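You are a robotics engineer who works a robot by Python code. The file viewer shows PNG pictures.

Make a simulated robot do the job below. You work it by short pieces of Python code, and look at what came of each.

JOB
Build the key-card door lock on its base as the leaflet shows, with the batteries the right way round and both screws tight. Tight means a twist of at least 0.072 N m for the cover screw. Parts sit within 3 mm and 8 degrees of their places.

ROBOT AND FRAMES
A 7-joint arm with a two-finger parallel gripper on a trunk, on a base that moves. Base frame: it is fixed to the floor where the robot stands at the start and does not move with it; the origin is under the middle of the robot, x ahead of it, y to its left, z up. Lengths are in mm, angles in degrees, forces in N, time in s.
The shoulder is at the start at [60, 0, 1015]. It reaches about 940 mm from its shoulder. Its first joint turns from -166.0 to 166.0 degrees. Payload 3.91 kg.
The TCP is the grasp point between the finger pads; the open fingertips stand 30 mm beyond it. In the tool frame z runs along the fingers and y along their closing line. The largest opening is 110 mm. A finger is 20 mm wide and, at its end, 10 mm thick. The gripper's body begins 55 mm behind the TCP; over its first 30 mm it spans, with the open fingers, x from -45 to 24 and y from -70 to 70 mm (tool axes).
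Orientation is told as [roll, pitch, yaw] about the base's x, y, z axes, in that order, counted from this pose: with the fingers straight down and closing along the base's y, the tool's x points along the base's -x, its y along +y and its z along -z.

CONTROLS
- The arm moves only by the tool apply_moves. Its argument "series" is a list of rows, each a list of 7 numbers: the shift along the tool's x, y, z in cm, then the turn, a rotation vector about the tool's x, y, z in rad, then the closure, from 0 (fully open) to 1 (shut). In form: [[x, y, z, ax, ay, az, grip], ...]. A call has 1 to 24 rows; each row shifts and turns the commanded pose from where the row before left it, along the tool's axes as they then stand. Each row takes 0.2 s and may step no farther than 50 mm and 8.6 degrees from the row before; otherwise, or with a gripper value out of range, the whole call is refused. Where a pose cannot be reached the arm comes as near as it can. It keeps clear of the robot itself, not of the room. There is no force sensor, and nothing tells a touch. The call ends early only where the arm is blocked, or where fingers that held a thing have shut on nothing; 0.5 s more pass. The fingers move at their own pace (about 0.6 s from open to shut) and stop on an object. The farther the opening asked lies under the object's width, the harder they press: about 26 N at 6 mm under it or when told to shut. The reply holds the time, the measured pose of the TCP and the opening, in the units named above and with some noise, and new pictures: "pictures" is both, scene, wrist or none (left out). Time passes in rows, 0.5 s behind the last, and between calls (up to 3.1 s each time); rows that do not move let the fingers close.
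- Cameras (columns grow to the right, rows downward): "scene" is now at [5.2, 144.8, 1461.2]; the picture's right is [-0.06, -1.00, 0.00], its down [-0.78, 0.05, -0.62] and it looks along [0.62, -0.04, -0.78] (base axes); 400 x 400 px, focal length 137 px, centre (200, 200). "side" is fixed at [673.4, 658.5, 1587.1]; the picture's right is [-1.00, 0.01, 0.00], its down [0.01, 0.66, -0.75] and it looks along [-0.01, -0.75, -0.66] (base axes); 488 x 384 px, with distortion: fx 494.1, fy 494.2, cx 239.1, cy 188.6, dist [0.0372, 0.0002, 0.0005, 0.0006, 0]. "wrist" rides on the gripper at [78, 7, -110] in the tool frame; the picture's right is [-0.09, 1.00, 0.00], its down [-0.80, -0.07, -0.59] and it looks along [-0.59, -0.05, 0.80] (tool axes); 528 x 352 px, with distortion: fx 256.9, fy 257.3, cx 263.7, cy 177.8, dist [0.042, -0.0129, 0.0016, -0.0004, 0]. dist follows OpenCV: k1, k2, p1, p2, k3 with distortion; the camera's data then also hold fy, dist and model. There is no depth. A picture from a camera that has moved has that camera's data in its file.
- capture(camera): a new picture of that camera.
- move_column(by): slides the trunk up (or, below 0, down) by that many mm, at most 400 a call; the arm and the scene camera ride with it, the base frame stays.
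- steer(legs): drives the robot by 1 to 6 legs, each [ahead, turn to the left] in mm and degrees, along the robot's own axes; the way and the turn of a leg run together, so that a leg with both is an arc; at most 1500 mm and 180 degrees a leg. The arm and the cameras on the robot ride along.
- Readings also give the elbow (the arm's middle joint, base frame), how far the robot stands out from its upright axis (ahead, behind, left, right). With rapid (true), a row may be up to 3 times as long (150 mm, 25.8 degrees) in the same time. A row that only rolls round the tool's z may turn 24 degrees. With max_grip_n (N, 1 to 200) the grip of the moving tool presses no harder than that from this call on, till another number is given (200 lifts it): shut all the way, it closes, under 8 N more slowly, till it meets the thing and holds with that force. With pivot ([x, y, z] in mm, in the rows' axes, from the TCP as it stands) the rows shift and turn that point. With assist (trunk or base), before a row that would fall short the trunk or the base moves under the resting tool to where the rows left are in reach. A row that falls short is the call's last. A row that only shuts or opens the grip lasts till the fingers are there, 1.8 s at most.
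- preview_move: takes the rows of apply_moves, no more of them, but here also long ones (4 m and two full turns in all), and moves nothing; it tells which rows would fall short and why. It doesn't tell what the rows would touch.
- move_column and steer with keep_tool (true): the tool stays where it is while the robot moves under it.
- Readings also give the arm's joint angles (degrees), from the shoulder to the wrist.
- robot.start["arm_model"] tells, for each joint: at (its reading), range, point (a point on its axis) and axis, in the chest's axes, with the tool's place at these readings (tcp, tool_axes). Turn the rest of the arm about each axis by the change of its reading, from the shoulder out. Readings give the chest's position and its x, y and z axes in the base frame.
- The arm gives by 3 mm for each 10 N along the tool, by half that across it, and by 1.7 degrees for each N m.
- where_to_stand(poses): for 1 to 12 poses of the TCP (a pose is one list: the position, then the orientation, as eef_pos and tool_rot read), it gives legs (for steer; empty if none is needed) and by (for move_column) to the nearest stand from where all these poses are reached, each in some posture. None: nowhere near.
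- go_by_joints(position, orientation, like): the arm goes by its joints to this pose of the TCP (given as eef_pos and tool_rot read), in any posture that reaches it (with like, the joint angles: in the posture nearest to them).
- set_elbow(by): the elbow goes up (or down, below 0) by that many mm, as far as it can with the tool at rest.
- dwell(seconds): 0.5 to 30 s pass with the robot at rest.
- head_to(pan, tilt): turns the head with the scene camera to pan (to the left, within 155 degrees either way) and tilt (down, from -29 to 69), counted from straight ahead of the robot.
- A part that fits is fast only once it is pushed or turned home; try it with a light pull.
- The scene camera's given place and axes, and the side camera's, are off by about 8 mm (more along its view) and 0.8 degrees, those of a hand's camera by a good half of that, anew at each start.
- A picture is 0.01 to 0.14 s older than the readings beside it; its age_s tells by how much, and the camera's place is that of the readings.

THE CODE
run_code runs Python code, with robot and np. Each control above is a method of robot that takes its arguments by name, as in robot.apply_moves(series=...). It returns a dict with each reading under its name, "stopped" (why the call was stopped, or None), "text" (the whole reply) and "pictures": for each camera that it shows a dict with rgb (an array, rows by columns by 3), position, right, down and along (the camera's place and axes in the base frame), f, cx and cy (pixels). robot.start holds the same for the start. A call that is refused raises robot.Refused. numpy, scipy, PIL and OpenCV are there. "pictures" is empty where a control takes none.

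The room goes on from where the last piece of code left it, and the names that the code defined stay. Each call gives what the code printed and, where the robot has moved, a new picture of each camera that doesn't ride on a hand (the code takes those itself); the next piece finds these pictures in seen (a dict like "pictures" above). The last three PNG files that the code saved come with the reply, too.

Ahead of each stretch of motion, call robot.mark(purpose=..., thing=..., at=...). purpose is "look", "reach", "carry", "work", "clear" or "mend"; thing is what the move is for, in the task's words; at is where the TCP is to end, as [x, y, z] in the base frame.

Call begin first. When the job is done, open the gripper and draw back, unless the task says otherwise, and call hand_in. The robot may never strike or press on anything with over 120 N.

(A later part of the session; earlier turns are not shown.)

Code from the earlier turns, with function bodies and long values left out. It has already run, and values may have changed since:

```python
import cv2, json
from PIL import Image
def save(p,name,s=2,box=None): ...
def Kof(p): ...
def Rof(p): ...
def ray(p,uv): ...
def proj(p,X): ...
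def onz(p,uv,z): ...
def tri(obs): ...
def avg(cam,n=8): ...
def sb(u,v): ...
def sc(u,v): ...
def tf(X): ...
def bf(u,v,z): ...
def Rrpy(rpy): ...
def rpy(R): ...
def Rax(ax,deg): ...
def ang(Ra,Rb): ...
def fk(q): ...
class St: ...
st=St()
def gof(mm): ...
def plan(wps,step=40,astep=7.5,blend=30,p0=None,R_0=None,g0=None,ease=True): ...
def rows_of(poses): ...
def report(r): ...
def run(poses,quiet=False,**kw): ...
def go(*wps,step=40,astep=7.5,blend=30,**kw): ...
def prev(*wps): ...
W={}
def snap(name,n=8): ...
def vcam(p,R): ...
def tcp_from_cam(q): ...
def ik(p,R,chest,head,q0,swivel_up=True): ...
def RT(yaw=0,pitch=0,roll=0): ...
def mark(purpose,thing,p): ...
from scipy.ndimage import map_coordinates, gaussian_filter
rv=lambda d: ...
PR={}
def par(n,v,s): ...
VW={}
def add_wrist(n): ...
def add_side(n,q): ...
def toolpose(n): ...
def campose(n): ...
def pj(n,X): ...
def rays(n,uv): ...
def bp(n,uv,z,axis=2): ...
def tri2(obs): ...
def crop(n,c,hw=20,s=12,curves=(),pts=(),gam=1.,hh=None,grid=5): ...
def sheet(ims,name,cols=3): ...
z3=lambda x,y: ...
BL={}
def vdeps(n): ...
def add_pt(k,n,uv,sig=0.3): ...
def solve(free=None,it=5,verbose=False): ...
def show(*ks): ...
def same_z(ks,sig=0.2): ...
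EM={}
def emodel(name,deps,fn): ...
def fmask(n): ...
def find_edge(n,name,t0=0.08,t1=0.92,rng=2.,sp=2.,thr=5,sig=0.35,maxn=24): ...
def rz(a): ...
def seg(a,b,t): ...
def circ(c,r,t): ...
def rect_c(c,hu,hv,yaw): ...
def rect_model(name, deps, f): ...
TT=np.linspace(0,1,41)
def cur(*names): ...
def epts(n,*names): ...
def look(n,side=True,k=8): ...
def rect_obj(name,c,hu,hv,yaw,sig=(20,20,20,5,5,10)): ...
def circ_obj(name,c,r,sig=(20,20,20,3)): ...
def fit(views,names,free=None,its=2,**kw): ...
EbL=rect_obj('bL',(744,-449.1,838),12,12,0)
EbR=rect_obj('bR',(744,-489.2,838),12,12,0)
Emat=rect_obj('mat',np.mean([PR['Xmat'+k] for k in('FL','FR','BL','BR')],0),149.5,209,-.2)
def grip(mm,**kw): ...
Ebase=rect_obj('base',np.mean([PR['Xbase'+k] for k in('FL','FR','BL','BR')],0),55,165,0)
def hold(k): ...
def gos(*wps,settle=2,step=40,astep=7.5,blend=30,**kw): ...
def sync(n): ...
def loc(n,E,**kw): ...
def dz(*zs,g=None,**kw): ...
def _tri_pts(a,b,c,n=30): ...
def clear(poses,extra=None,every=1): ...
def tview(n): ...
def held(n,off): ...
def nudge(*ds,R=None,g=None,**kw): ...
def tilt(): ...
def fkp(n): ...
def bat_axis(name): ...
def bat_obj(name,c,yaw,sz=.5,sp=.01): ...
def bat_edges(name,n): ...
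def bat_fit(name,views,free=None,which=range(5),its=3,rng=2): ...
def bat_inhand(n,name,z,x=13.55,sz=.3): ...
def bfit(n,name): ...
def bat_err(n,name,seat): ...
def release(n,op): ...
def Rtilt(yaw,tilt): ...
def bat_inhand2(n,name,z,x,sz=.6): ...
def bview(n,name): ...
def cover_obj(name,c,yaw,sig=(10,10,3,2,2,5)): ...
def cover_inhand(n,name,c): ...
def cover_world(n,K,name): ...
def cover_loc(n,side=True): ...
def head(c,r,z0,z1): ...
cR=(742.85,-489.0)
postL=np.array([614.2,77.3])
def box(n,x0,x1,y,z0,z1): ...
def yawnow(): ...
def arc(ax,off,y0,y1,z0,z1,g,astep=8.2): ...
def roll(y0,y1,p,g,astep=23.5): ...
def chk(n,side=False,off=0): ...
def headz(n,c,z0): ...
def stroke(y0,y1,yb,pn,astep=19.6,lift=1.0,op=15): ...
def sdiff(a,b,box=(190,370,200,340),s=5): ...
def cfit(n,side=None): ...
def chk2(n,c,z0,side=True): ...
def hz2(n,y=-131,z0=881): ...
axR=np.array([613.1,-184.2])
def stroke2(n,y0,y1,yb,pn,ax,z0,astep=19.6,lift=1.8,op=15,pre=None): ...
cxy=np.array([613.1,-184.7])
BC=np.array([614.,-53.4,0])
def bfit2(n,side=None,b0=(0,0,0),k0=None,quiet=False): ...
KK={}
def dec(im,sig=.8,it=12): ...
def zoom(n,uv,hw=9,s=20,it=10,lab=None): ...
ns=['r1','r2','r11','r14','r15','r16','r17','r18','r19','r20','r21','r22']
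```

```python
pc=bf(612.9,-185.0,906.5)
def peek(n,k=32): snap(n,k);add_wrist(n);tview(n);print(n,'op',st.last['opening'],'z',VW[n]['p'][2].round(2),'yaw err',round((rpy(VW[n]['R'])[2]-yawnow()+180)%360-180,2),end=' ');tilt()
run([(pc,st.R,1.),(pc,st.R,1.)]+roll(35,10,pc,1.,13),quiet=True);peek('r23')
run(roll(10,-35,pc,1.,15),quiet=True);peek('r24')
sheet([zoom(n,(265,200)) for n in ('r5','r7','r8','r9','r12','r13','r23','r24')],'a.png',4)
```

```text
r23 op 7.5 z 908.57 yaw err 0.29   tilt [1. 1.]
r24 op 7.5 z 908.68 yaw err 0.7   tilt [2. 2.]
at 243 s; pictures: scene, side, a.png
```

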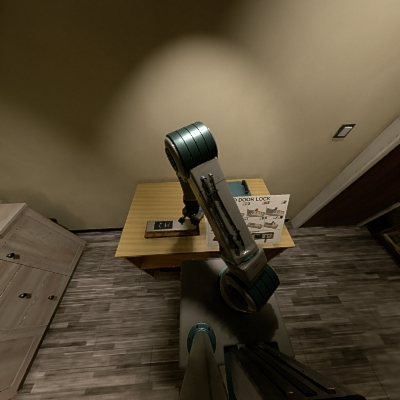

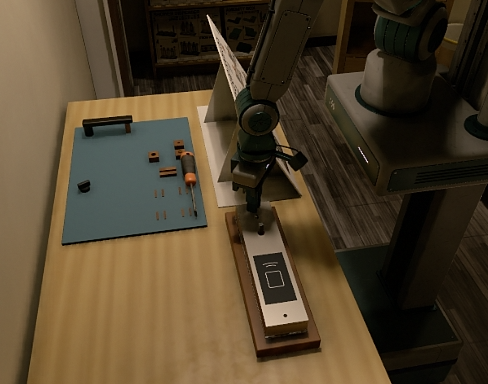

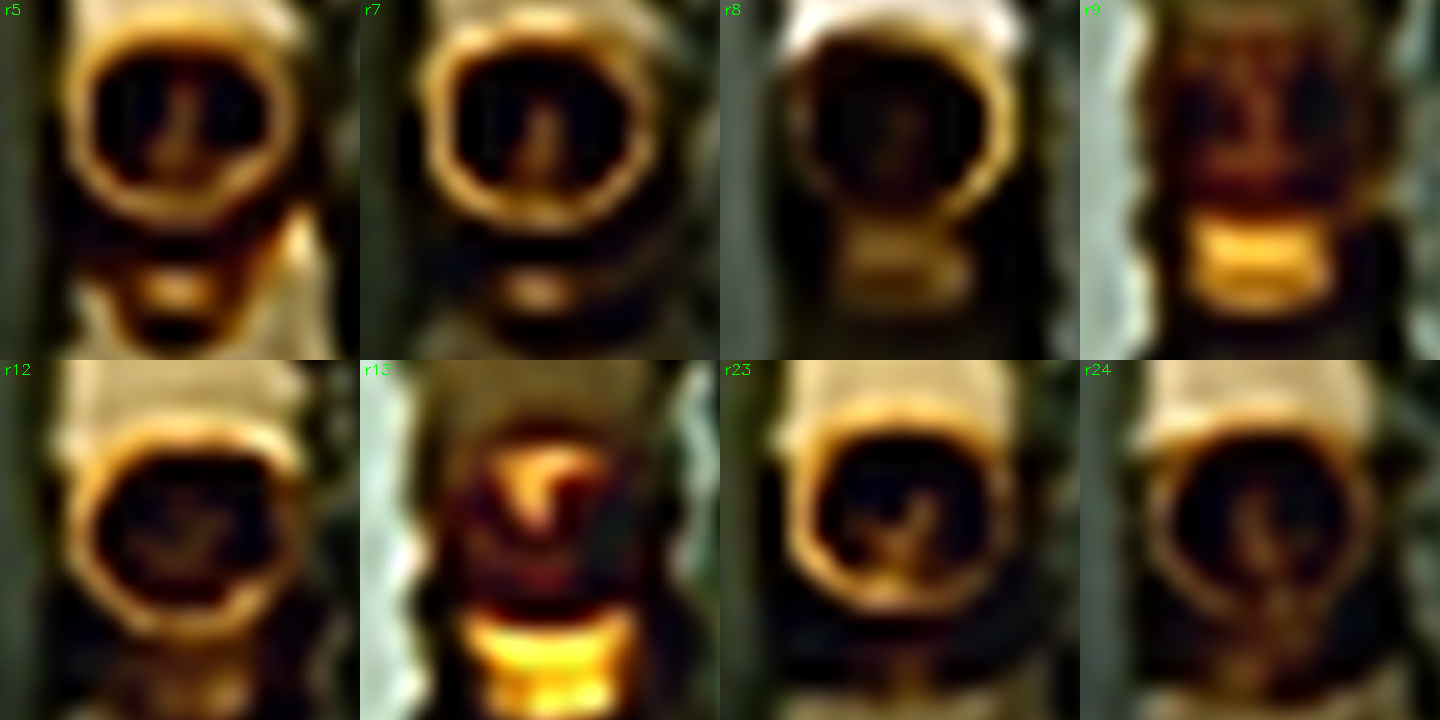

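```python
K=KK['r22']
def locK(n,K,free=()):
    for key in [k for k in BL if k[0]==n]: BL.pop(key)
    for i in range(2):
        for k in K['Eb']+K['top']+K['pan']: find_edge(n,k,rng=2-.5*i,t0=.01,t1=.99,maxn=50)
        solve(['dp_'+n,'dr_'+n,*free])
    return held(n,(0,0,-31.5))
for n in ('r21','r22e','r23','r24'): print(n,locK(n,K))
ns=['r21','r22','r23','r24','r22e']
c=(613.6,-185.0)
sheet([crop(n,(*c,879),12,15,gam=.5,curves=[circ((*c,880.3),2.7,TT),circ((*c,875.7),4.3,TT)]) for n in ns]+[crop('r1',(*cR,843),12,15,gam=.6,curves=[circ((*cR,844.4),2.7,TT),circ((*cR,840.25),4.3,TT)])],'a.png',3)
cL=(742.9,-449.1)
sheet([crop(n,(*cL,843),12,15,gam=.7,curves=cv) for cv in ([],[circ((*cL,844.2),2.7,TT),circ((*cL,840.25),4.3,TT)]) for n in ('r1','r2','r3','r4')],'b.png',4)
for n in VW:
    if VW[n]['kind']=='w' and n[0]!='T':
        o,R=campose(n);X=np.array([*cL,843]);uv=pj(n,X)[0]
        if (X-o)@R[:,2]>0 and 5<uv[0]<523 and 5<uv[1]<347 and fmask(n)[int(uv[1]),int(uv[0])]: d=o-X;print(n,uv.round(),np.linalg.norm(d).round(),'az',np.degrees(np.arctan2(d[1],d[0])).round(),'el',np.degrees(np.arcsin(d[2]/np.linalg.norm(d))).round())
```

```text
r21 [ 612.26 -184.5   877.68]
r22e [ 614.29 -184.93  876.59]
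r23 [ 612.64 -184.95  877.95]
r24 [ 613.8  -184.27  877.59]
leaf1 [265. 289.] 529.0 az -179.0 el 31.0
leaf2 [258. 157.] 539.0 az 176.0 el 38.0
trav [340. 162.] 644.0 az 139.0 el 48.0
trav2 [263. 227.] 529.0 az 178.0 el 65.0
trav3 [262. 295.] 491.0 az 178.0 el 79.0
sp1 [261. 308.] 321.0 az -180.0 el 81.0
sp2 [274. 334.] 192.0 az 154.0 el 85.0
sp3 [276. 335.] 159.0 az 148.0 el 85.0
sp4 [521. 150.] 461.0 az 119.0 el 33.0
d1 [ 60. 303.] 213.0 az -118.0 el 54.0
d2 [ 62. 303.] 213.0 az -118.0 el 54.0
d3 [ 76. 275.] 174.0 az -123.0 el 54.0
d4 [ 76. 275.] 174.0 az -123.0 el 54.0
d5 [ 73. 257.] 160.0 az -124.0 el 51.0
g1 [371. 259.] 176.0 az 123.0 el 63.0
g2 [383. 248.] 158.0 az 123.0 el 60.0
b1 [167. 217.] 175.0 az -109.0 el 57.0
b2 [158. 198.] 159.0 az -110.0 el 53.0
k1 [427. 153.] 258.0 az 35.0 el 40.0
k2 [449. 127.] 239.0 az 35.0 el 35.0
r1 [205. 212.] 179.0 az -147.0 el 59.0
r2 [202. 195.] 168.0 az -148.0 el 56.0
r3 [203. 194.] 168.0 az -149.0 el 56.0
r4 [217. 232.] 197.0 az -148.0 el 64.0
at 243 s; pictures: a.png, b.png
```

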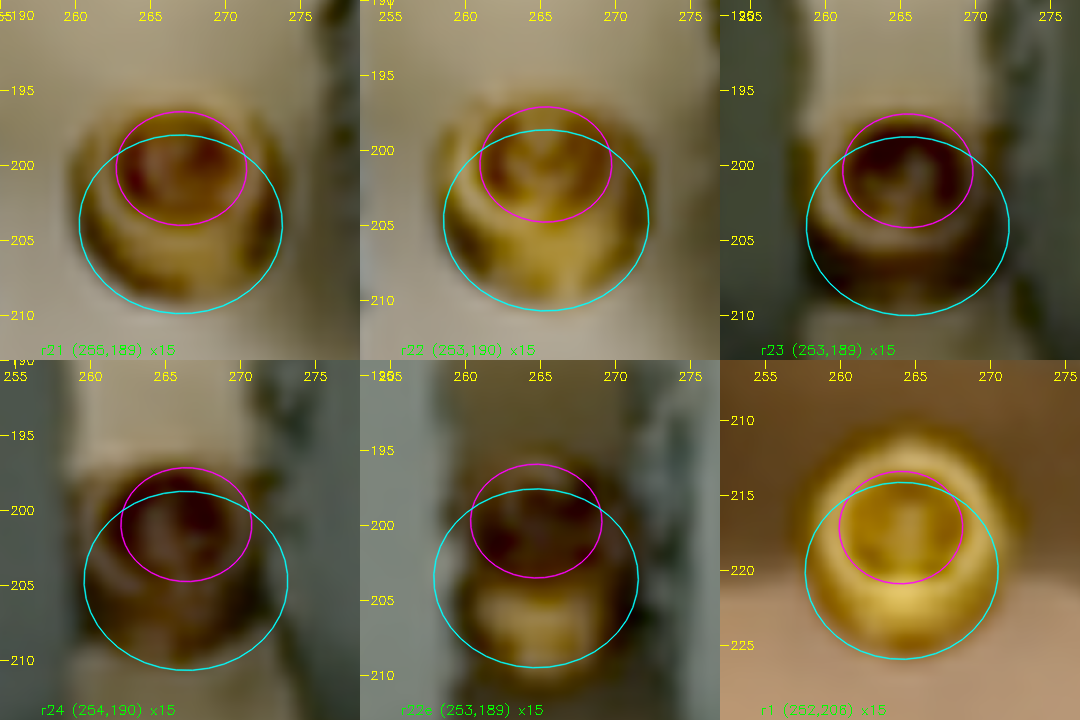

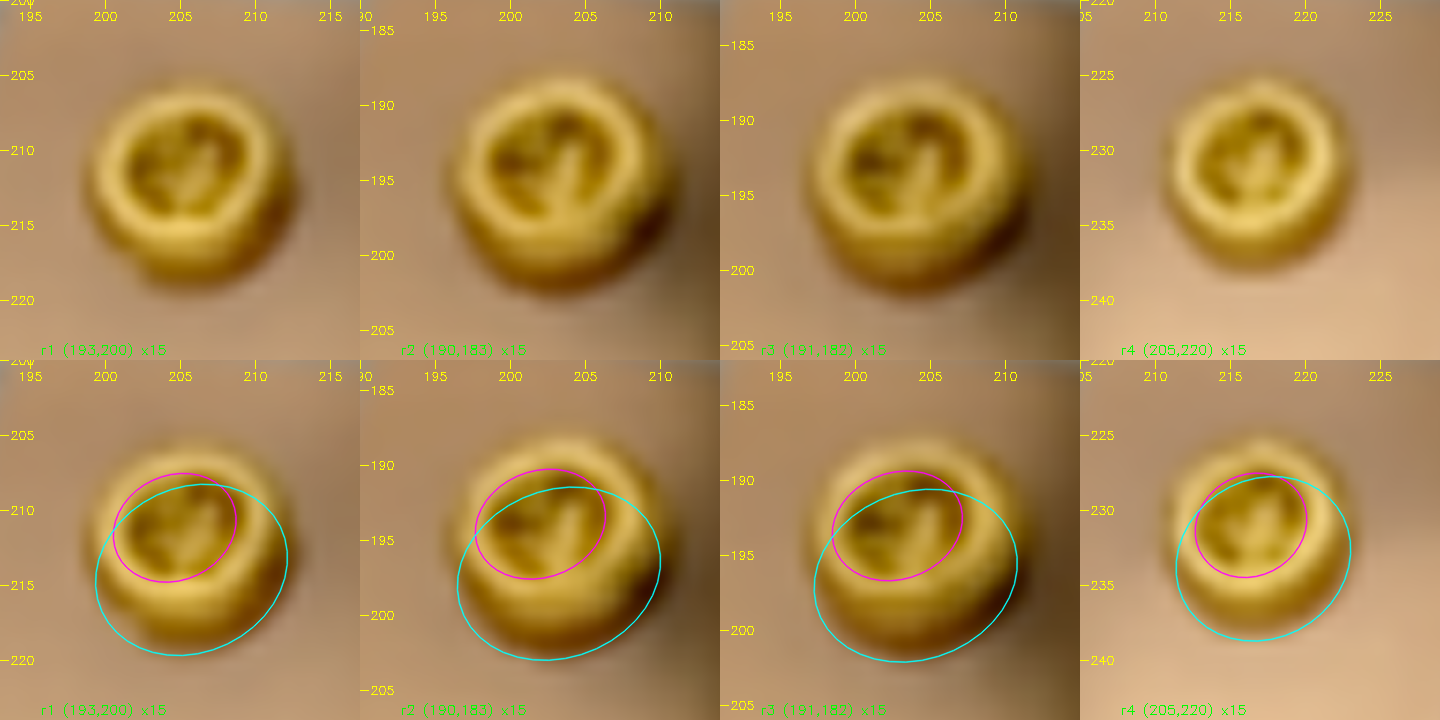

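```python
mark('clear','right cover screw',bf(640,-150,925))
p1=st.p+[0,0,1.5]
run([(p1,st.R,1.),(p1,st.R,gof(22))],quiet=True);look('r25',k=16)
gos((bf(616,-181,920),RT(-43),30),(bf(660,-150,925),RT(-75),30),settle=1,step=25);look('r26',k=16)
for n in('r25','r26'): KK[n]=bfit2(n,'S'+n,PR['Br22'],PR['Kr22'])
Image.fromarray(cv2.resize(VW['r26']['img'],None,fx=2,fy=2,interpolation=cv2.INTER_CUBIC)).save('b.png')
sheet([crop(n,(*c,878),16,15,gam=.8,curves=cv) for cv in ([],[circ((*c,880.),2.7,TT),circ((*c,875.7),4.3,TT)]) for n in ('r25','r26')],'a.png',2)
```

```text
r25 pose [ 613.85 -184.1   909.85] cmd [ 612.9 -185.   908. ] diff [0.95 0.9  1.85] rpy [  0.23   0.04 -34.87] op 21.5
t 245.7 uvz [ 659.8  -149.85  926.4 ] err [-0.2   0.15  1.4 ] rot [-0.1, 0.2, -64.8] aerr 0.30 open 30.5 q [-49.2, 42.4, -27.6, 117.9, 40.3, 29.3, 66.7] elb [ 463. -149. 1426.] chest [ 208.48 -351.24 1164.8 ]  
r26 pose [ 659.87 -149.38  925.58] cmd [ 660. -150.  925.] diff [-0.13  0.62  0.58] rpy [ -0.13   0.16 -74.85] op 30.5
r25 base [-0.43 -0.42  0.15] holes(base frame) [ 613.34 -185.55  614.98   76.45] tips [ 613.68 -184.27  878.26]
r26 base [-0.25 -0.71  0.12] holes(base frame) [ 612.96 -185.2   614.81   76.79] tips [ 659.14 -149.58  893.65]
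at 246 s; pictures: scene, side, b.png, a.png
```

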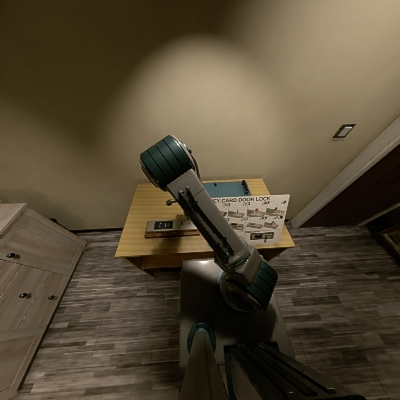

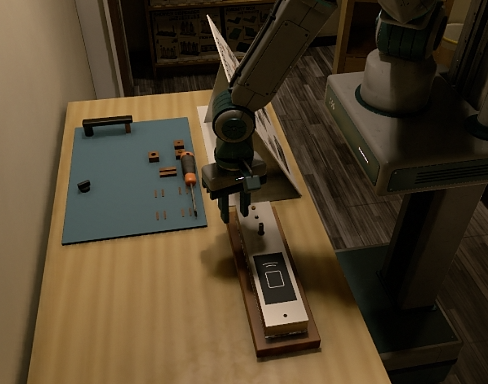

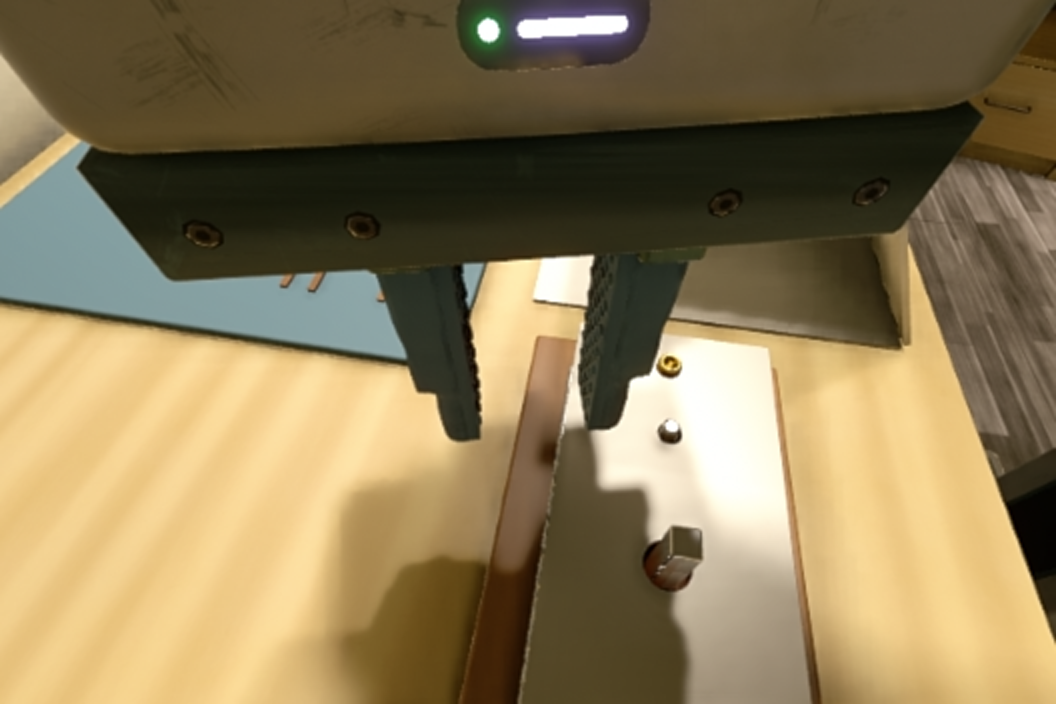

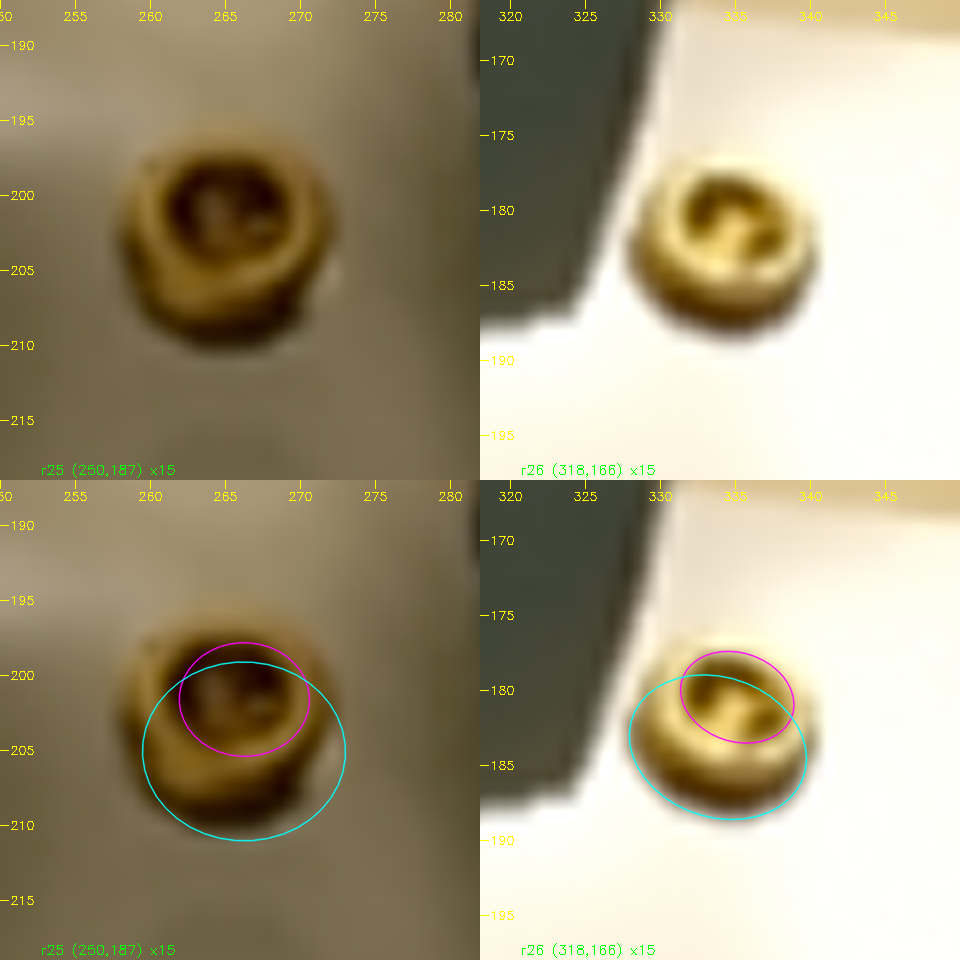

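```python
K=KK['r26'];ns=['r21','r22','r22e','r23','r24','r25','r26']
for n in ns: locK(n,K)
# free local cover outline so that size errors do not leak into height
par('CL',[0,0,0],.6)
def cl(k):
    a=PR['CL'];P4=np.array([(36.1+a[0],146.15,0),(36.1+a[0],-146.15-a[2],0),(-36.1-a[1],-146.15-a[2],0),(-36.1-a[1],146.15,0)]);return K['X'](P4[k:k+2])
for k in range(3): emodel('CL%d'%k,['CL','Kr26'],lambda t,k=k:seg(*cl(k),t))
Eh=circ_obj('hR',(613.7,-184.8,880),2.7);Ebg=circ_obj('bgR',K['X']((0,-59.96,0)),6.7)
par('hbR',[875.7,4.25],(3,.15));emodel('hbR',['hbR','hR'],lambda t:circ((*PR['hR'][:2],PR['hbR'][0]),PR['hbR'][1],t))
def near(n,c,w=.27):
    o=campose(n)[0];a=np.arctan2(o[1]-c[1],o[0]-c[0])/2/np.pi;return a-w,a+w
for it in range(3):
    for n in ns:
        for k in K['top']: BL.pop((n,k),None)
        for k in range(3): find_edge(n,'CL%d'%k,.01,.99,rng=1.5,maxn=70)
        if n!='r22': find_edge(n,'hR',0,.96,rng=1.2,sp=1,thr=2)
        if n in('r21','r22','r25','r26'): find_edge(n,'hbR',*near(n,PR['hR']),rng=1.2,sp=1)
    solve(['CL','Kr26','hR','hbR']+[a+n for n in ns for a in('dp_','dr_')])
show('CL','Kr26','hR','hbR')
sheet([crop(n,(*c,878),12,15,gam=.6,curves=cur('hR','hbR')) for n in ns],'a.png',4)
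ms=['r1','r2','r3','r4','g1','g2','b1','b2','k1','k2','sp2','sp3','d3','d5']
circ_obj('hL',(*cL,844),2.7);par('hbL',[840.25,4.25],(3,.15));emodel('hbL',['hbL','hL'],lambda t:circ((*PR['hL'][:2],PR['hbL'][0]),PR['hbL'][1],t))
for it in range(3):
    for n in ms:
        for k in EbL: find_edge(n,k,rng=1.5)
        find_edge(n,'hL',0,.96,rng=1.,sp=1,thr=2);find_edge(n,'hbL',*near(n,PR['hL']),rng=1.2,sp=1)
    solve(['hL','hbL',EM['bL0'][0][0]]+[a+n for n in ms for a in('dp_','dr_')])
show('hL','hbL',EM['bL0'][0][0])
sheet([crop(n,(*cL,842.5),12,12,gam=.8,curves=cur('hL','hbL')) for n in ms],'b.png',5)
```

```text
CL [-0.1  -0.15 -0.13] +- [0.04 0.04 0.07]
Kr26 [613.68 -54.93 875.7   -0.02   0.    -0.26] +- [0.04 0.07 0.02 0.01 0.01 0.02]
hR [ 614.25 -184.8   879.76    2.74] +- [0.06 0.05 0.1  0.03]
hbR [875.84   4.48] +- [0.16 0.05]
hL [ 742.94 -449.33  844.44    2.66] +- [0.02 0.02 0.05 0.01]
hbL [840.51   4.38] +- [0.06 0.02]
bL [ 742.93 -449.06  840.2    11.83   11.8    -0.32] +- [0.02 0.02 0.04 0.01 0.01 0.07]
at 246 s; pictures: a.png, b.png
```

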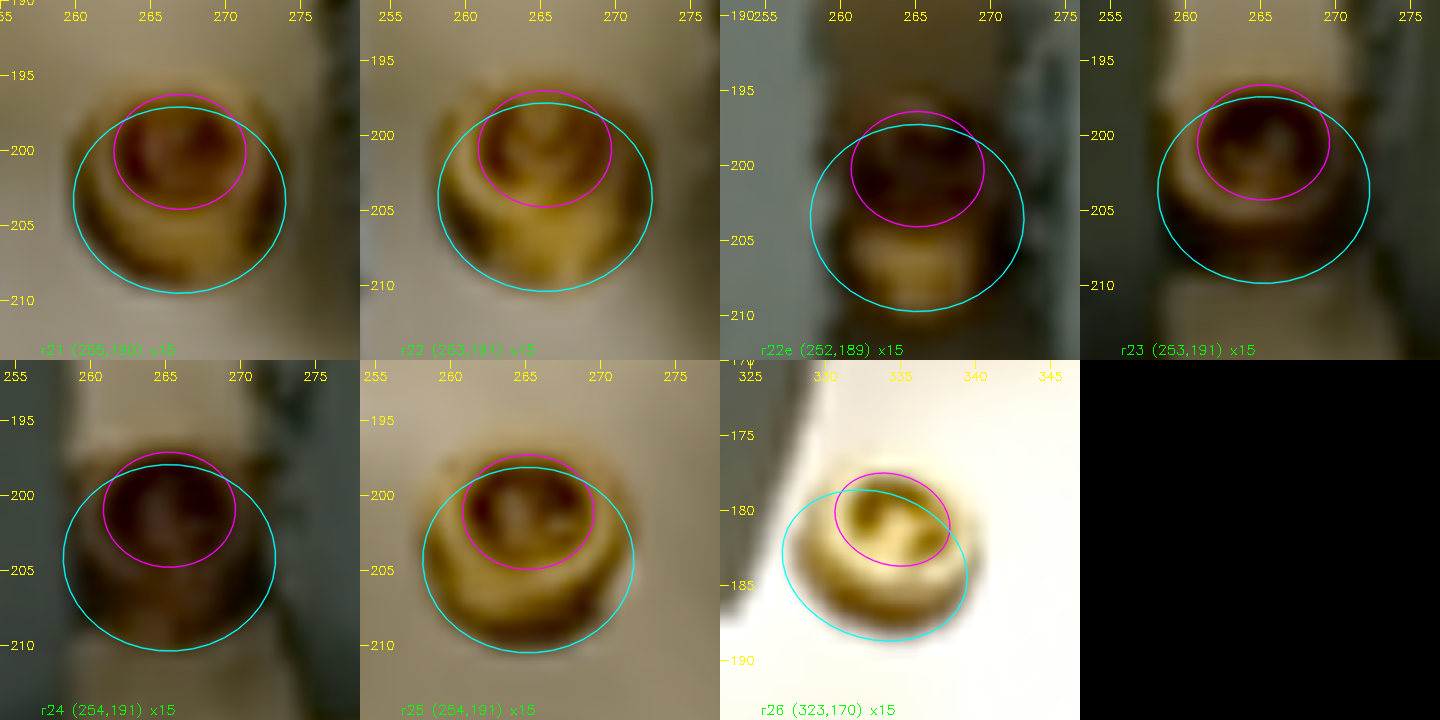

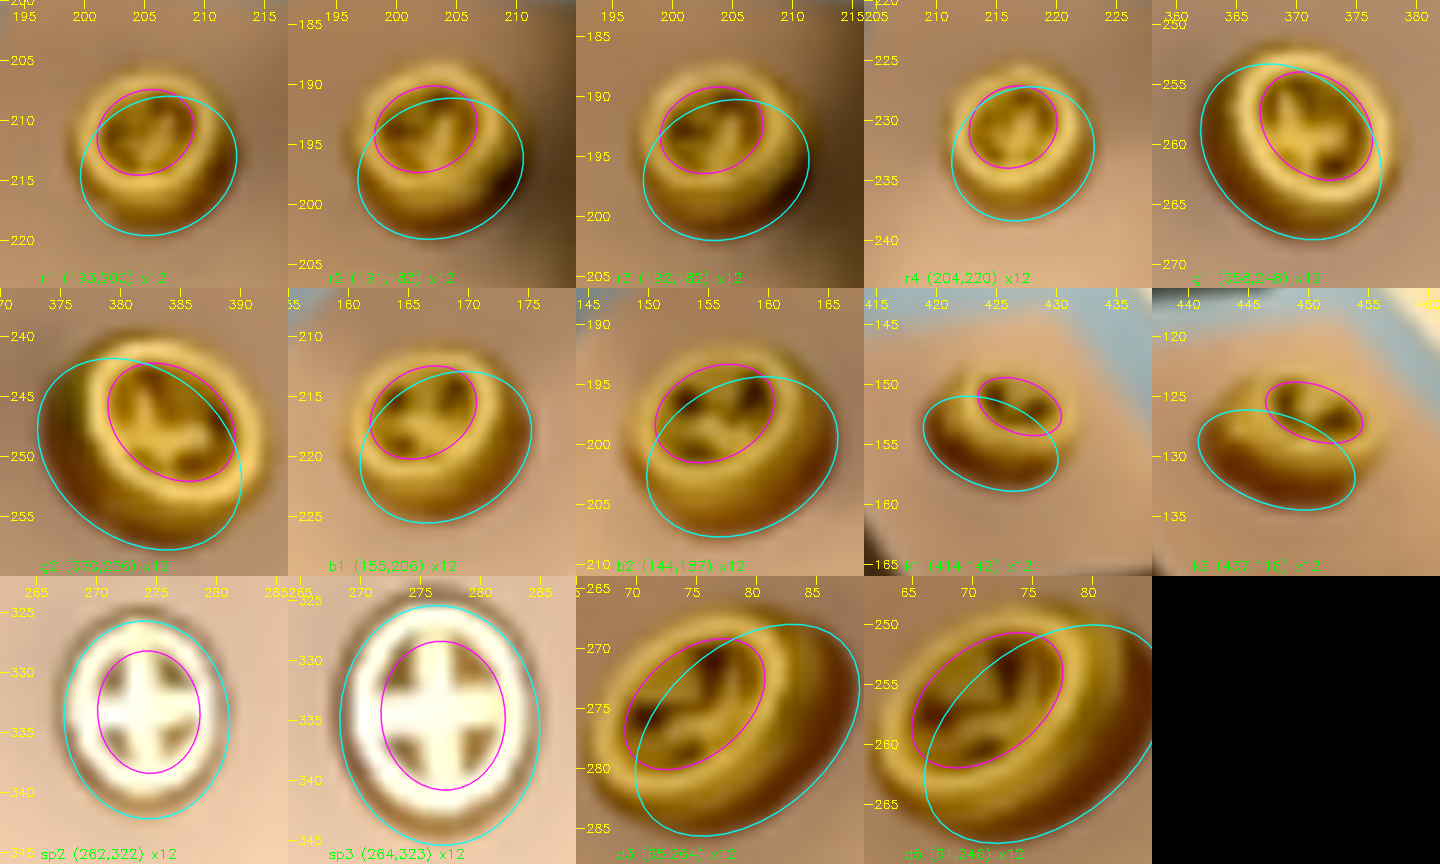

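```python
for n in ('r8','r9','r13','r21','r22','r22e','r23','r24','r25'): print(n,rpy(toolpose(n)[1]),rpy(VW[n]['R']),W[n]['rd']['joint angles'])
cL=(742.94,-449.33)
for yw in (-90,):
    ps=plan([(bf(770,-185,940),RT(yw),None),(bf(775,-400,930),None,18),(bf(743,-449.3,905),None,18),(bf(742.5,-449.3,892),None,18,15)],step=40,blend=50)
    o=clear(ps);print(o[:,:3].round().T)
fg=lambda c,y,op:[np.array([(c[0]+s*a,c[1]+b,z) for a,b in((op/2,-10),(op/2+10,-10),(op/2+10,10),(op/2,10),(op/2,-10))]) for s in(1,-1) for z in (y,)]
sheet([crop(n,(*cL,842),50,7,curves=fg(cL,845,16)) for n in('r1','b1')],'a.png',2)
```

```text
r8 [  -0.26    0.01 -139.73] [  -0.42   -0.05 -139.87] [-51.2, 41.5, -30.3, 128.0, 54.8, 24.6, 115.4]
r9 [ -0.47  -0.23 170.14] [ -0.36  -0.13 170.04] [-59.8, 45.8, -40.9, 128.3, 66.3, 31.2, 156.2]
r13 [ -0.28  -0.38 169.53] [ -0.27  -0.32 169.45] [-60.0, 46.0, -40.7, 128.3, 66.4, 31.2, 156.9]
r21 [ 0.21 -0.04 35.45] [ 0.05  0.07 35.61] [-24.4, 37.4, 1.0, 128.4, -2.2, 14.2, -7.9]
r22 [ 0.3  -0.   35.35] [ 0.12  0.03 35.61] [-24.5, 37.7, 0.8, 128.1, -1.3, 14.3, -8.9]
r22e [ -0.15  -0.28 160.05] [ -0.14  -0.22 160.  ] [-63.5, 49.2, -45.3, 128.2, 71.3, 35.0, 162.7]
r23 [ 0.28  0.25 10.3 ] [ 0.3   0.19 10.29] [-28.0, 37.5, -3.4, 128.3, 9.5, 14.5, 6.0]
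r24 [  0.15  -0.16 -34.31] [  0.21  -0.04 -34.3 ] [-36.5, 38.1, -13.0, 128.5, 30.7, 16.0, 31.1]
r25 [  0.14  -0.13 -34.89] [  0.23   0.04 -34.87] [-36.7, 38.0, -13.2, 128.5, 30.9, 16.1, 31.5]
min clearance hand/wrist/arm [45. 51. 44.] ik err 0.0 q end [ 12.  47.  -0. 108.   0.  25.  78.] q7 78.0 107.0 q6min 25.0 q4min 102.0
[[45. 51. 63. 70. 75. 73. 73. 73. 76. 72. 69. 72.]
 [54. 64. 79. 84. 80. 80. 81. 82. 79. 63. 51. 51.]
 [67. 77. 88. 91. 88. 88. 88. 87. 82. 64. 48. 44.]]
at 246 s; pictures: a.png
```

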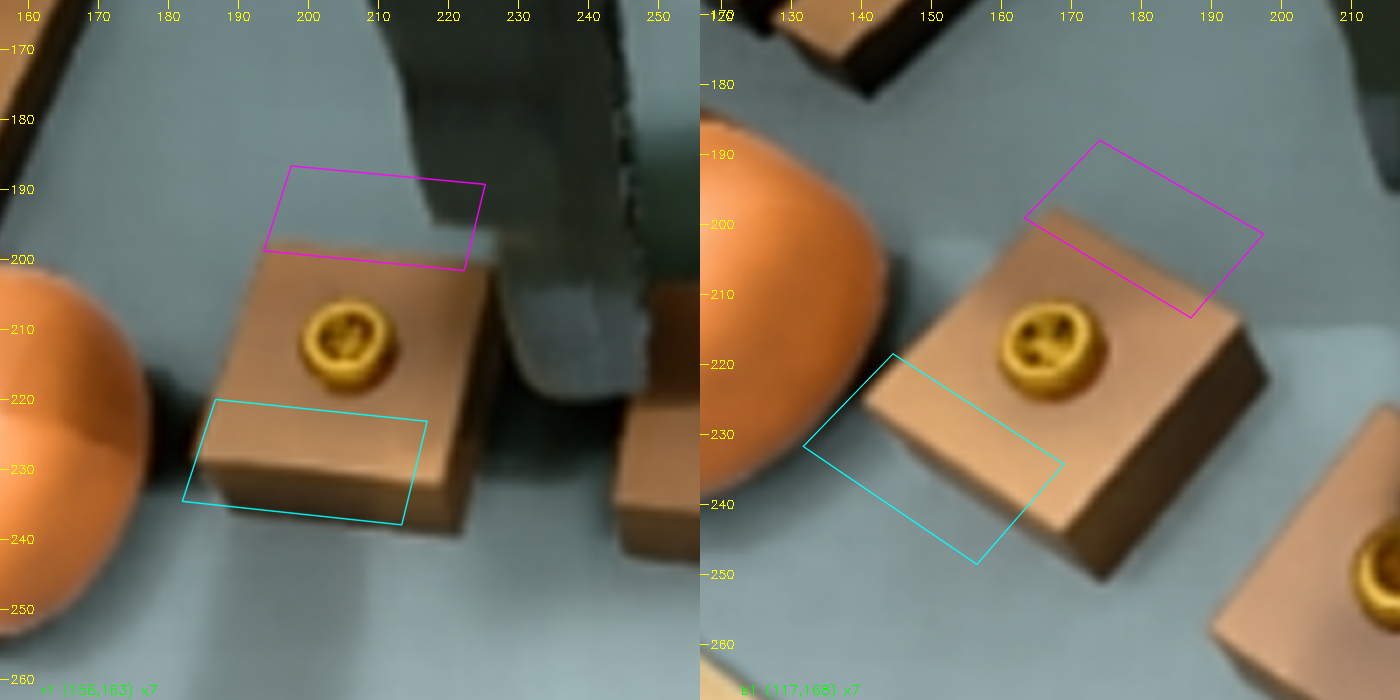

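```python
mark('reach','left cover screw',bf(*cL,872.2))
run(ps+[ps[-1]])
p=loc('l1',EbR+EbL)
Image.fromarray(cv2.resize(VW['l1']['img'],None,fx=2,fy=2,interpolation=cv2.INTER_CUBIC)).save('b.png')
sheet([crop('l1',(*cL,842),30,12,gam=.7,curves=cur(*EbL,'hL','hbL'))],'a.png',2)
```

```text
t 248.5 uvz [ 746.14 -446.85  894.5 ] err [3.64 2.45 2.5 ] rot [0.0, 0.1, -79.7] aerr 0.32 open 18.3 q [-9.8, 51.0, -28.0, 107.5, 43.2, 32.5, 42.9] elb [ 583. -313. 1380.] chest [ 206.57 -351.1  1167.  ]  
l1 pose [ 745.98 -446.42  893.7 ] cmd [ 742.5 -449.3  892. ] diff [3.48 2.88 1.7 ] rpy [  0.04   0.12 -89.7 ] op 18.3
  vis [ 746.04 -447.18  893.99] vs cmd [3.54 2.12 1.99] rpy [  0.04   0.11 -89.71] +- [0.12 0.15 0.28]
at 249 s; pictures: scene, side, b.png, a.png
```

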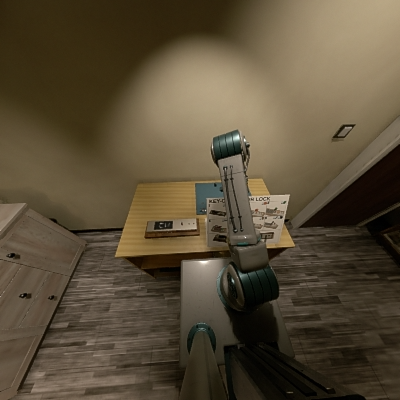

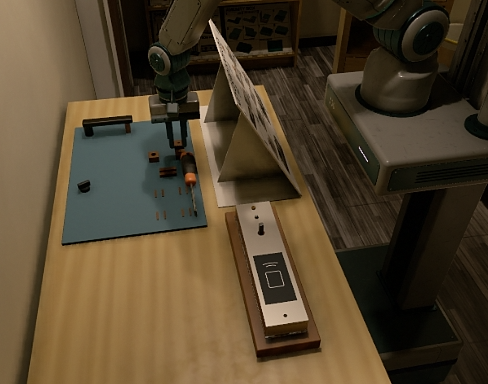

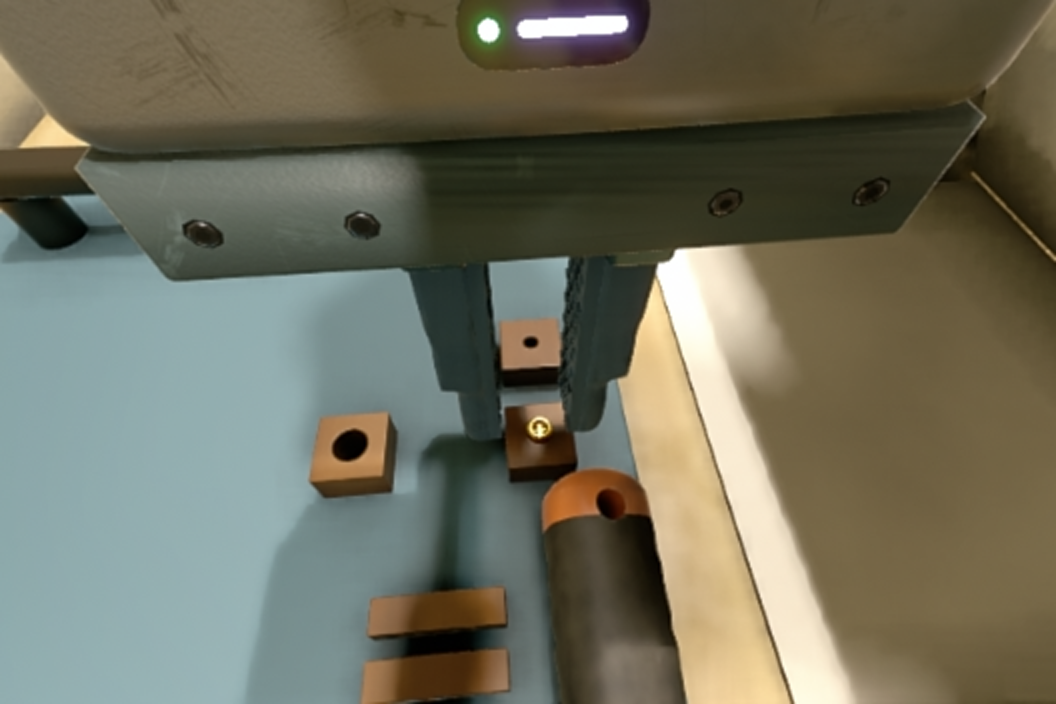

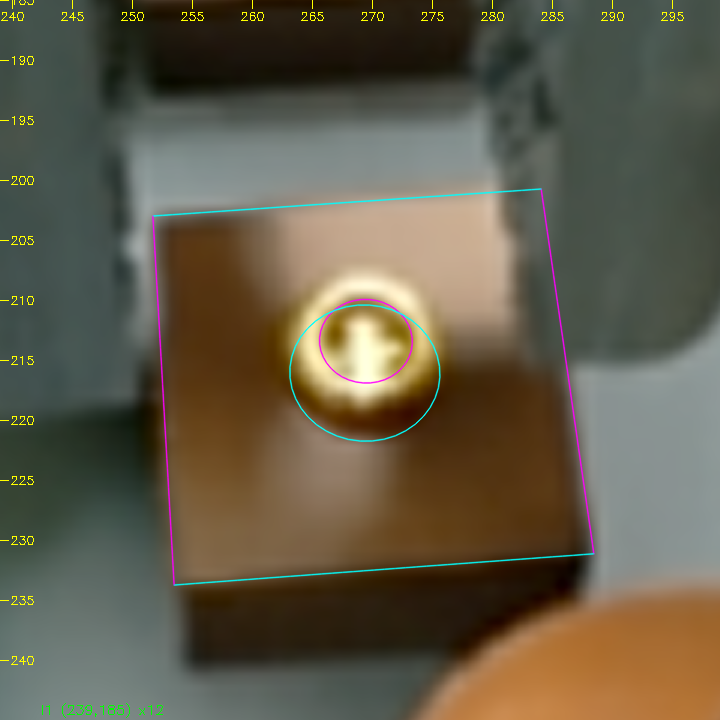

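```python
d=np.array([743.3,-449.5,873.0])-p
nudge((d[0]*.7,d[1]*.7,d[2]*.3),(d[0]*.3,d[1]*.3,d[2]*.35),(0,0,d[2]*.25),(0,0,d[2]*.1),(0,0,0),g=15)
p=loc('l2',EbR+EbL+['hL']);tilt()
sheet([crop('l2',(*cL,842),30,12,gam=.7,curves=cur(*EbL,'hL','hbL'),pts=[held('l2',(0,0,844.4-p[2]))])],'a.png',2)
```

```text
t 249.6 uvz [ 742.12 -449.5   871.7 ] err [2.36 2.13 0.69] rot [0.0, 0.2, -79.6] aerr 0.45 open 14.5 q [-7.9, 53.2, -25.8, 107.3, 44.7, 30.1, 41.1] elb [ 589. -320. 1366.] chest [ 206.09 -350.92 1167.1 ]  
l2 pose [ 742.87 -449.53  871.69] cmd [ 739.76 -451.62  871.01] diff [3.11 2.09 0.69] rpy [  0.05   0.14 -89.59] op 14.5
  vis [ 743.37 -449.65  871.9 ] vs cmd [3.61 1.98 0.89] rpy [  0.06   0.13 -89.59] +- [0.12 0.15 0.26]
  tilt [-3.  2.]
at 250 s; pictures: scene, side, a.png
```

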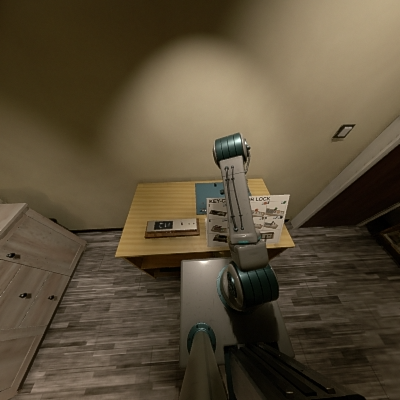

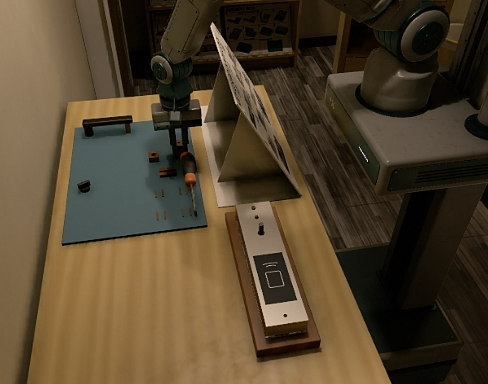

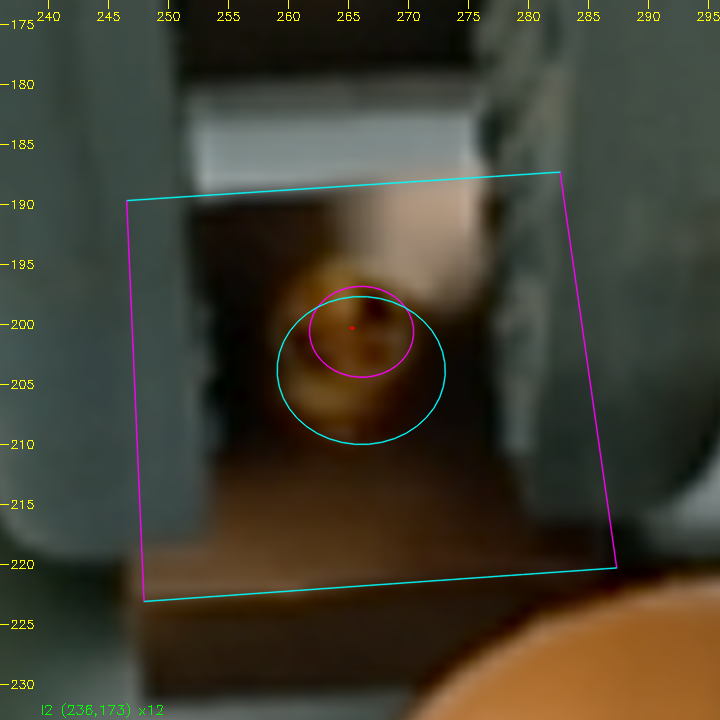

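```python
p1=st.p+[0,0,.7]
run([(p1,st.R,st.g),(p1,st.R,1.),(p1,st.R,1.)])
p=loc('l3',EbR+EbL,side=False);tilt();tview('l3')
mark('carry','left cover screw',bf(614.2,76.5,914))
nudge((0,0,3),(.3,.3,5),(.3,.3,7),(2,0,12),(6,6,14))
look('l4');tview('l4')
sheet([crop(n,(0,0,-32),20,12,gam=.6,curves=[circ((0,0,-27.6),2.7,TT)],pts=[(0,0,-42)]) for n in('Tl3','Tl4','Tr4')]+[crop('Sl4',held('l4',(0,0,-32)),20,12,gam=.6)],'a.png',3)
ps=plan([(bf(780,-370,940),RT(-65),None),(bf(750,-150,955),RT(10),None),(bf(620,68,945),RT(115),None),(bf(614,76.5,925),RT(120),None,12)],step=40,astep=8.3,blend=70)
print(len(ps));o=clear(ps,every=2)
```

```text
t 250.5 uvz [ 741.49 -449.59  871.6 ] err [ 1.73  2.04 -0.11] rot [0.1, 0.3, -79.6] aerr 0.51 open 8.0 q [-7.6, 53.1, -25.7, 107.5, 44.7, 30.0, 40.8] elb [ 591. -324. 1367.] chest [ 206.49 -350.99 1167.  ]  
l3 pose [ 741.51 -450.33  871.63] cmd [ 739.76 -451.62  871.71] diff [ 1.74  1.3  -0.08] rpy [  0.11   0.31 -89.64] op 8.0
  vis [ 741.51 -450.82  871.84] vs cmd [1.74 0.81 0.14] rpy [  0.11   0.31 -89.65] +- [0.5  0.17 0.32]
  tilt [1. 2.]
t 252.0 uvz [ 751.12 -443.37  911.5 ] err [ 2.76  1.66 -1.21] rot [0.0, 0.1, -79.7] aerr 0.32 open 8.0 q [-11.2, 49.3, -29.6, 107.1, 41.3, 34.9, 45.0] elb [ 574. -307. 1387.] chest [ 206.45 -351.19 1167.  ]  
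l4 pose [ 751.13 -444.16  912.02] cmd [ 748.36 -445.02  912.71] diff [ 2.77  0.87 -0.69] rpy [ -0.01   0.11 -89.65] op 8.0
28
min clearance hand/wrist/arm [42. 72. 77.] ik err 0.0 q end [-51.  49.  -0.  95.   0.  37. -69.] q7 -69.0 71.0 q6min 31.0 q4min 95.0
at 252 s; pictures: scene, side, a.png
```

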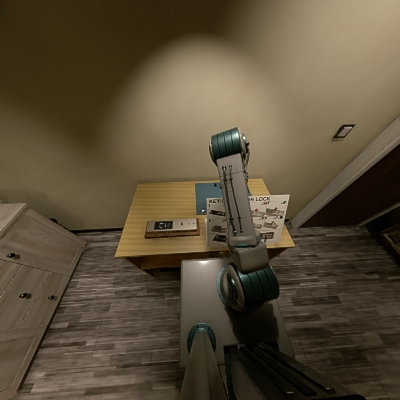

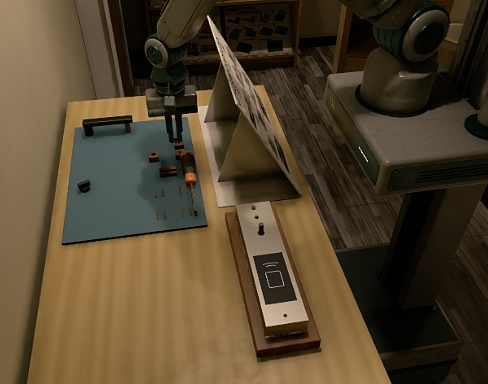

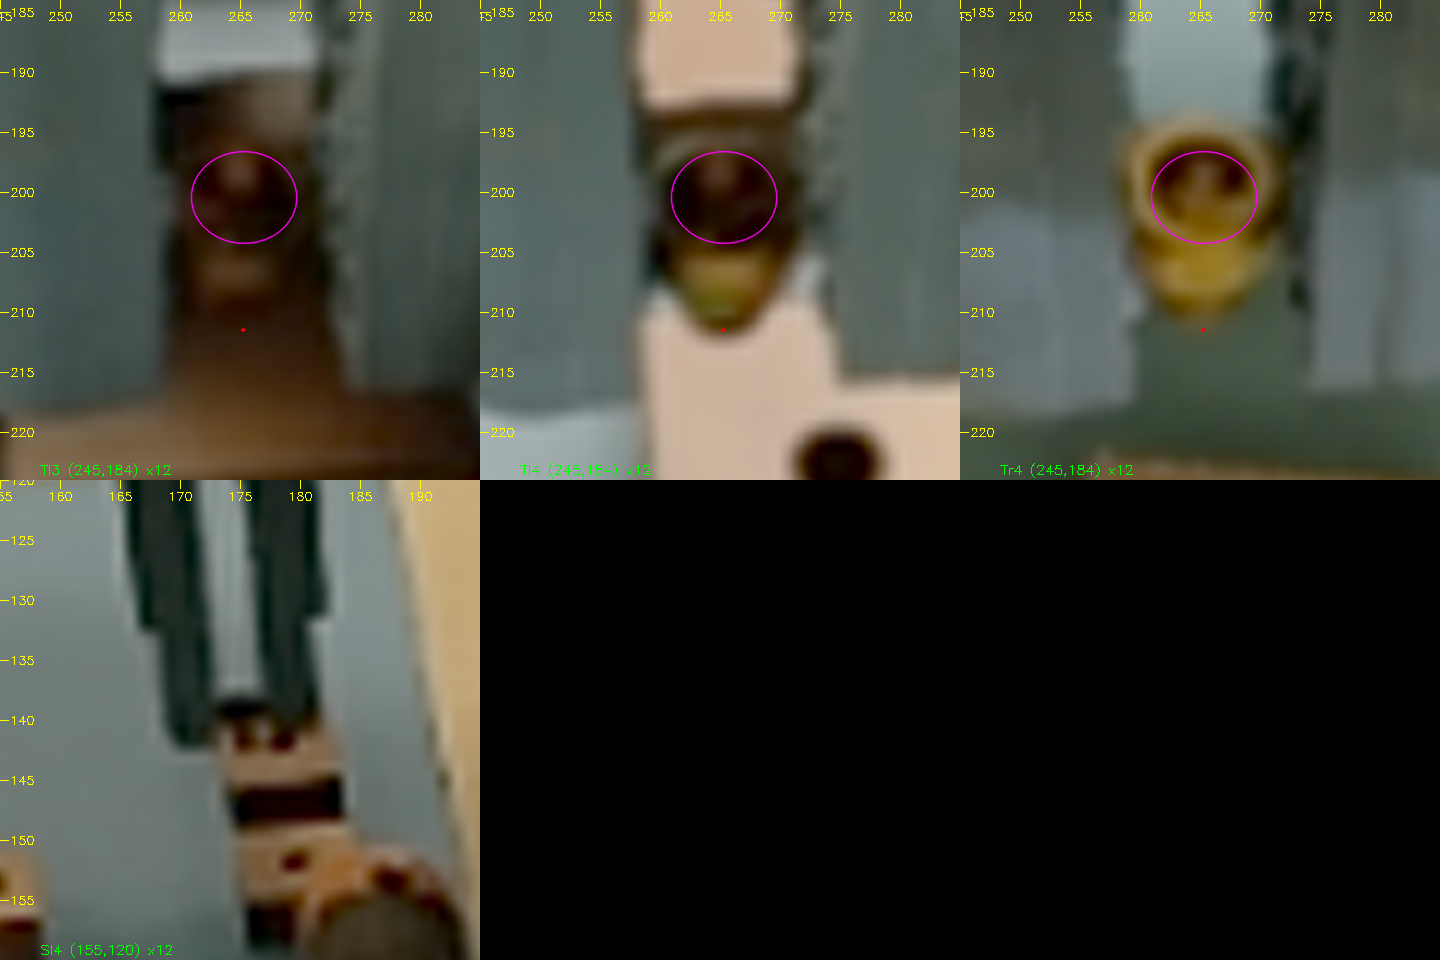

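```python
run(ps+[ps[-1]])
look('l5');tview('l5');K=KK['l5']=bfit2('l5','Sl5',PR['Br26'],PR['Kr26'])
Image.fromarray(cv2.resize(VW['l5']['img'],None,fx=2,fy=2,interpolation=cv2.INTER_CUBIC)).save('b.png')
hole=K['X']((0,131,0));print('hole',hole,'post',K['Xb']([*postL,873]),'tip',held('l5',(0,0,-42)))
sheet([crop('l5',hole,20,15,gam=.7),crop('l5',hole,20,15,curves=cur(*K['L'])+[circ(K['Xb']([*postL,873]),2.6,TT)],pts=[held('l5',(0,0,-42))],gam=.7)],'a.png',3)
```

```text
t 258.4 uvz [612.81  76.04 925.6 ] err [-1.19 -0.46  0.6 ] rot [0.2, -0.1, 130.5] aerr 0.55 open 8.0 q [-40.6, 49.3, 14.1, 94.9, -17.0, 38.0, -56.6] elb [ 495. -139. 1387.] chest [ 206.96 -349.45 1164.6 ]  
l5 pose [613.37  76.01 926.12] cmd [614.   76.5 925. ] diff [-0.63 -0.49  1.12] rpy [  0.21  -0.15 120.4 ] op 8.0
l5 base [-0.31 -0.7   0.01] holes(base frame) [ 613.48 -185.26  614.21   76.74] tips [612.95  75.93 894.92]
hole [613.88  76.03 875.67] post [613.86  76.6  873.  ] tip [612.87  75.94 884.42]
at 258 s; pictures: scene, side, b.png, a.png
```

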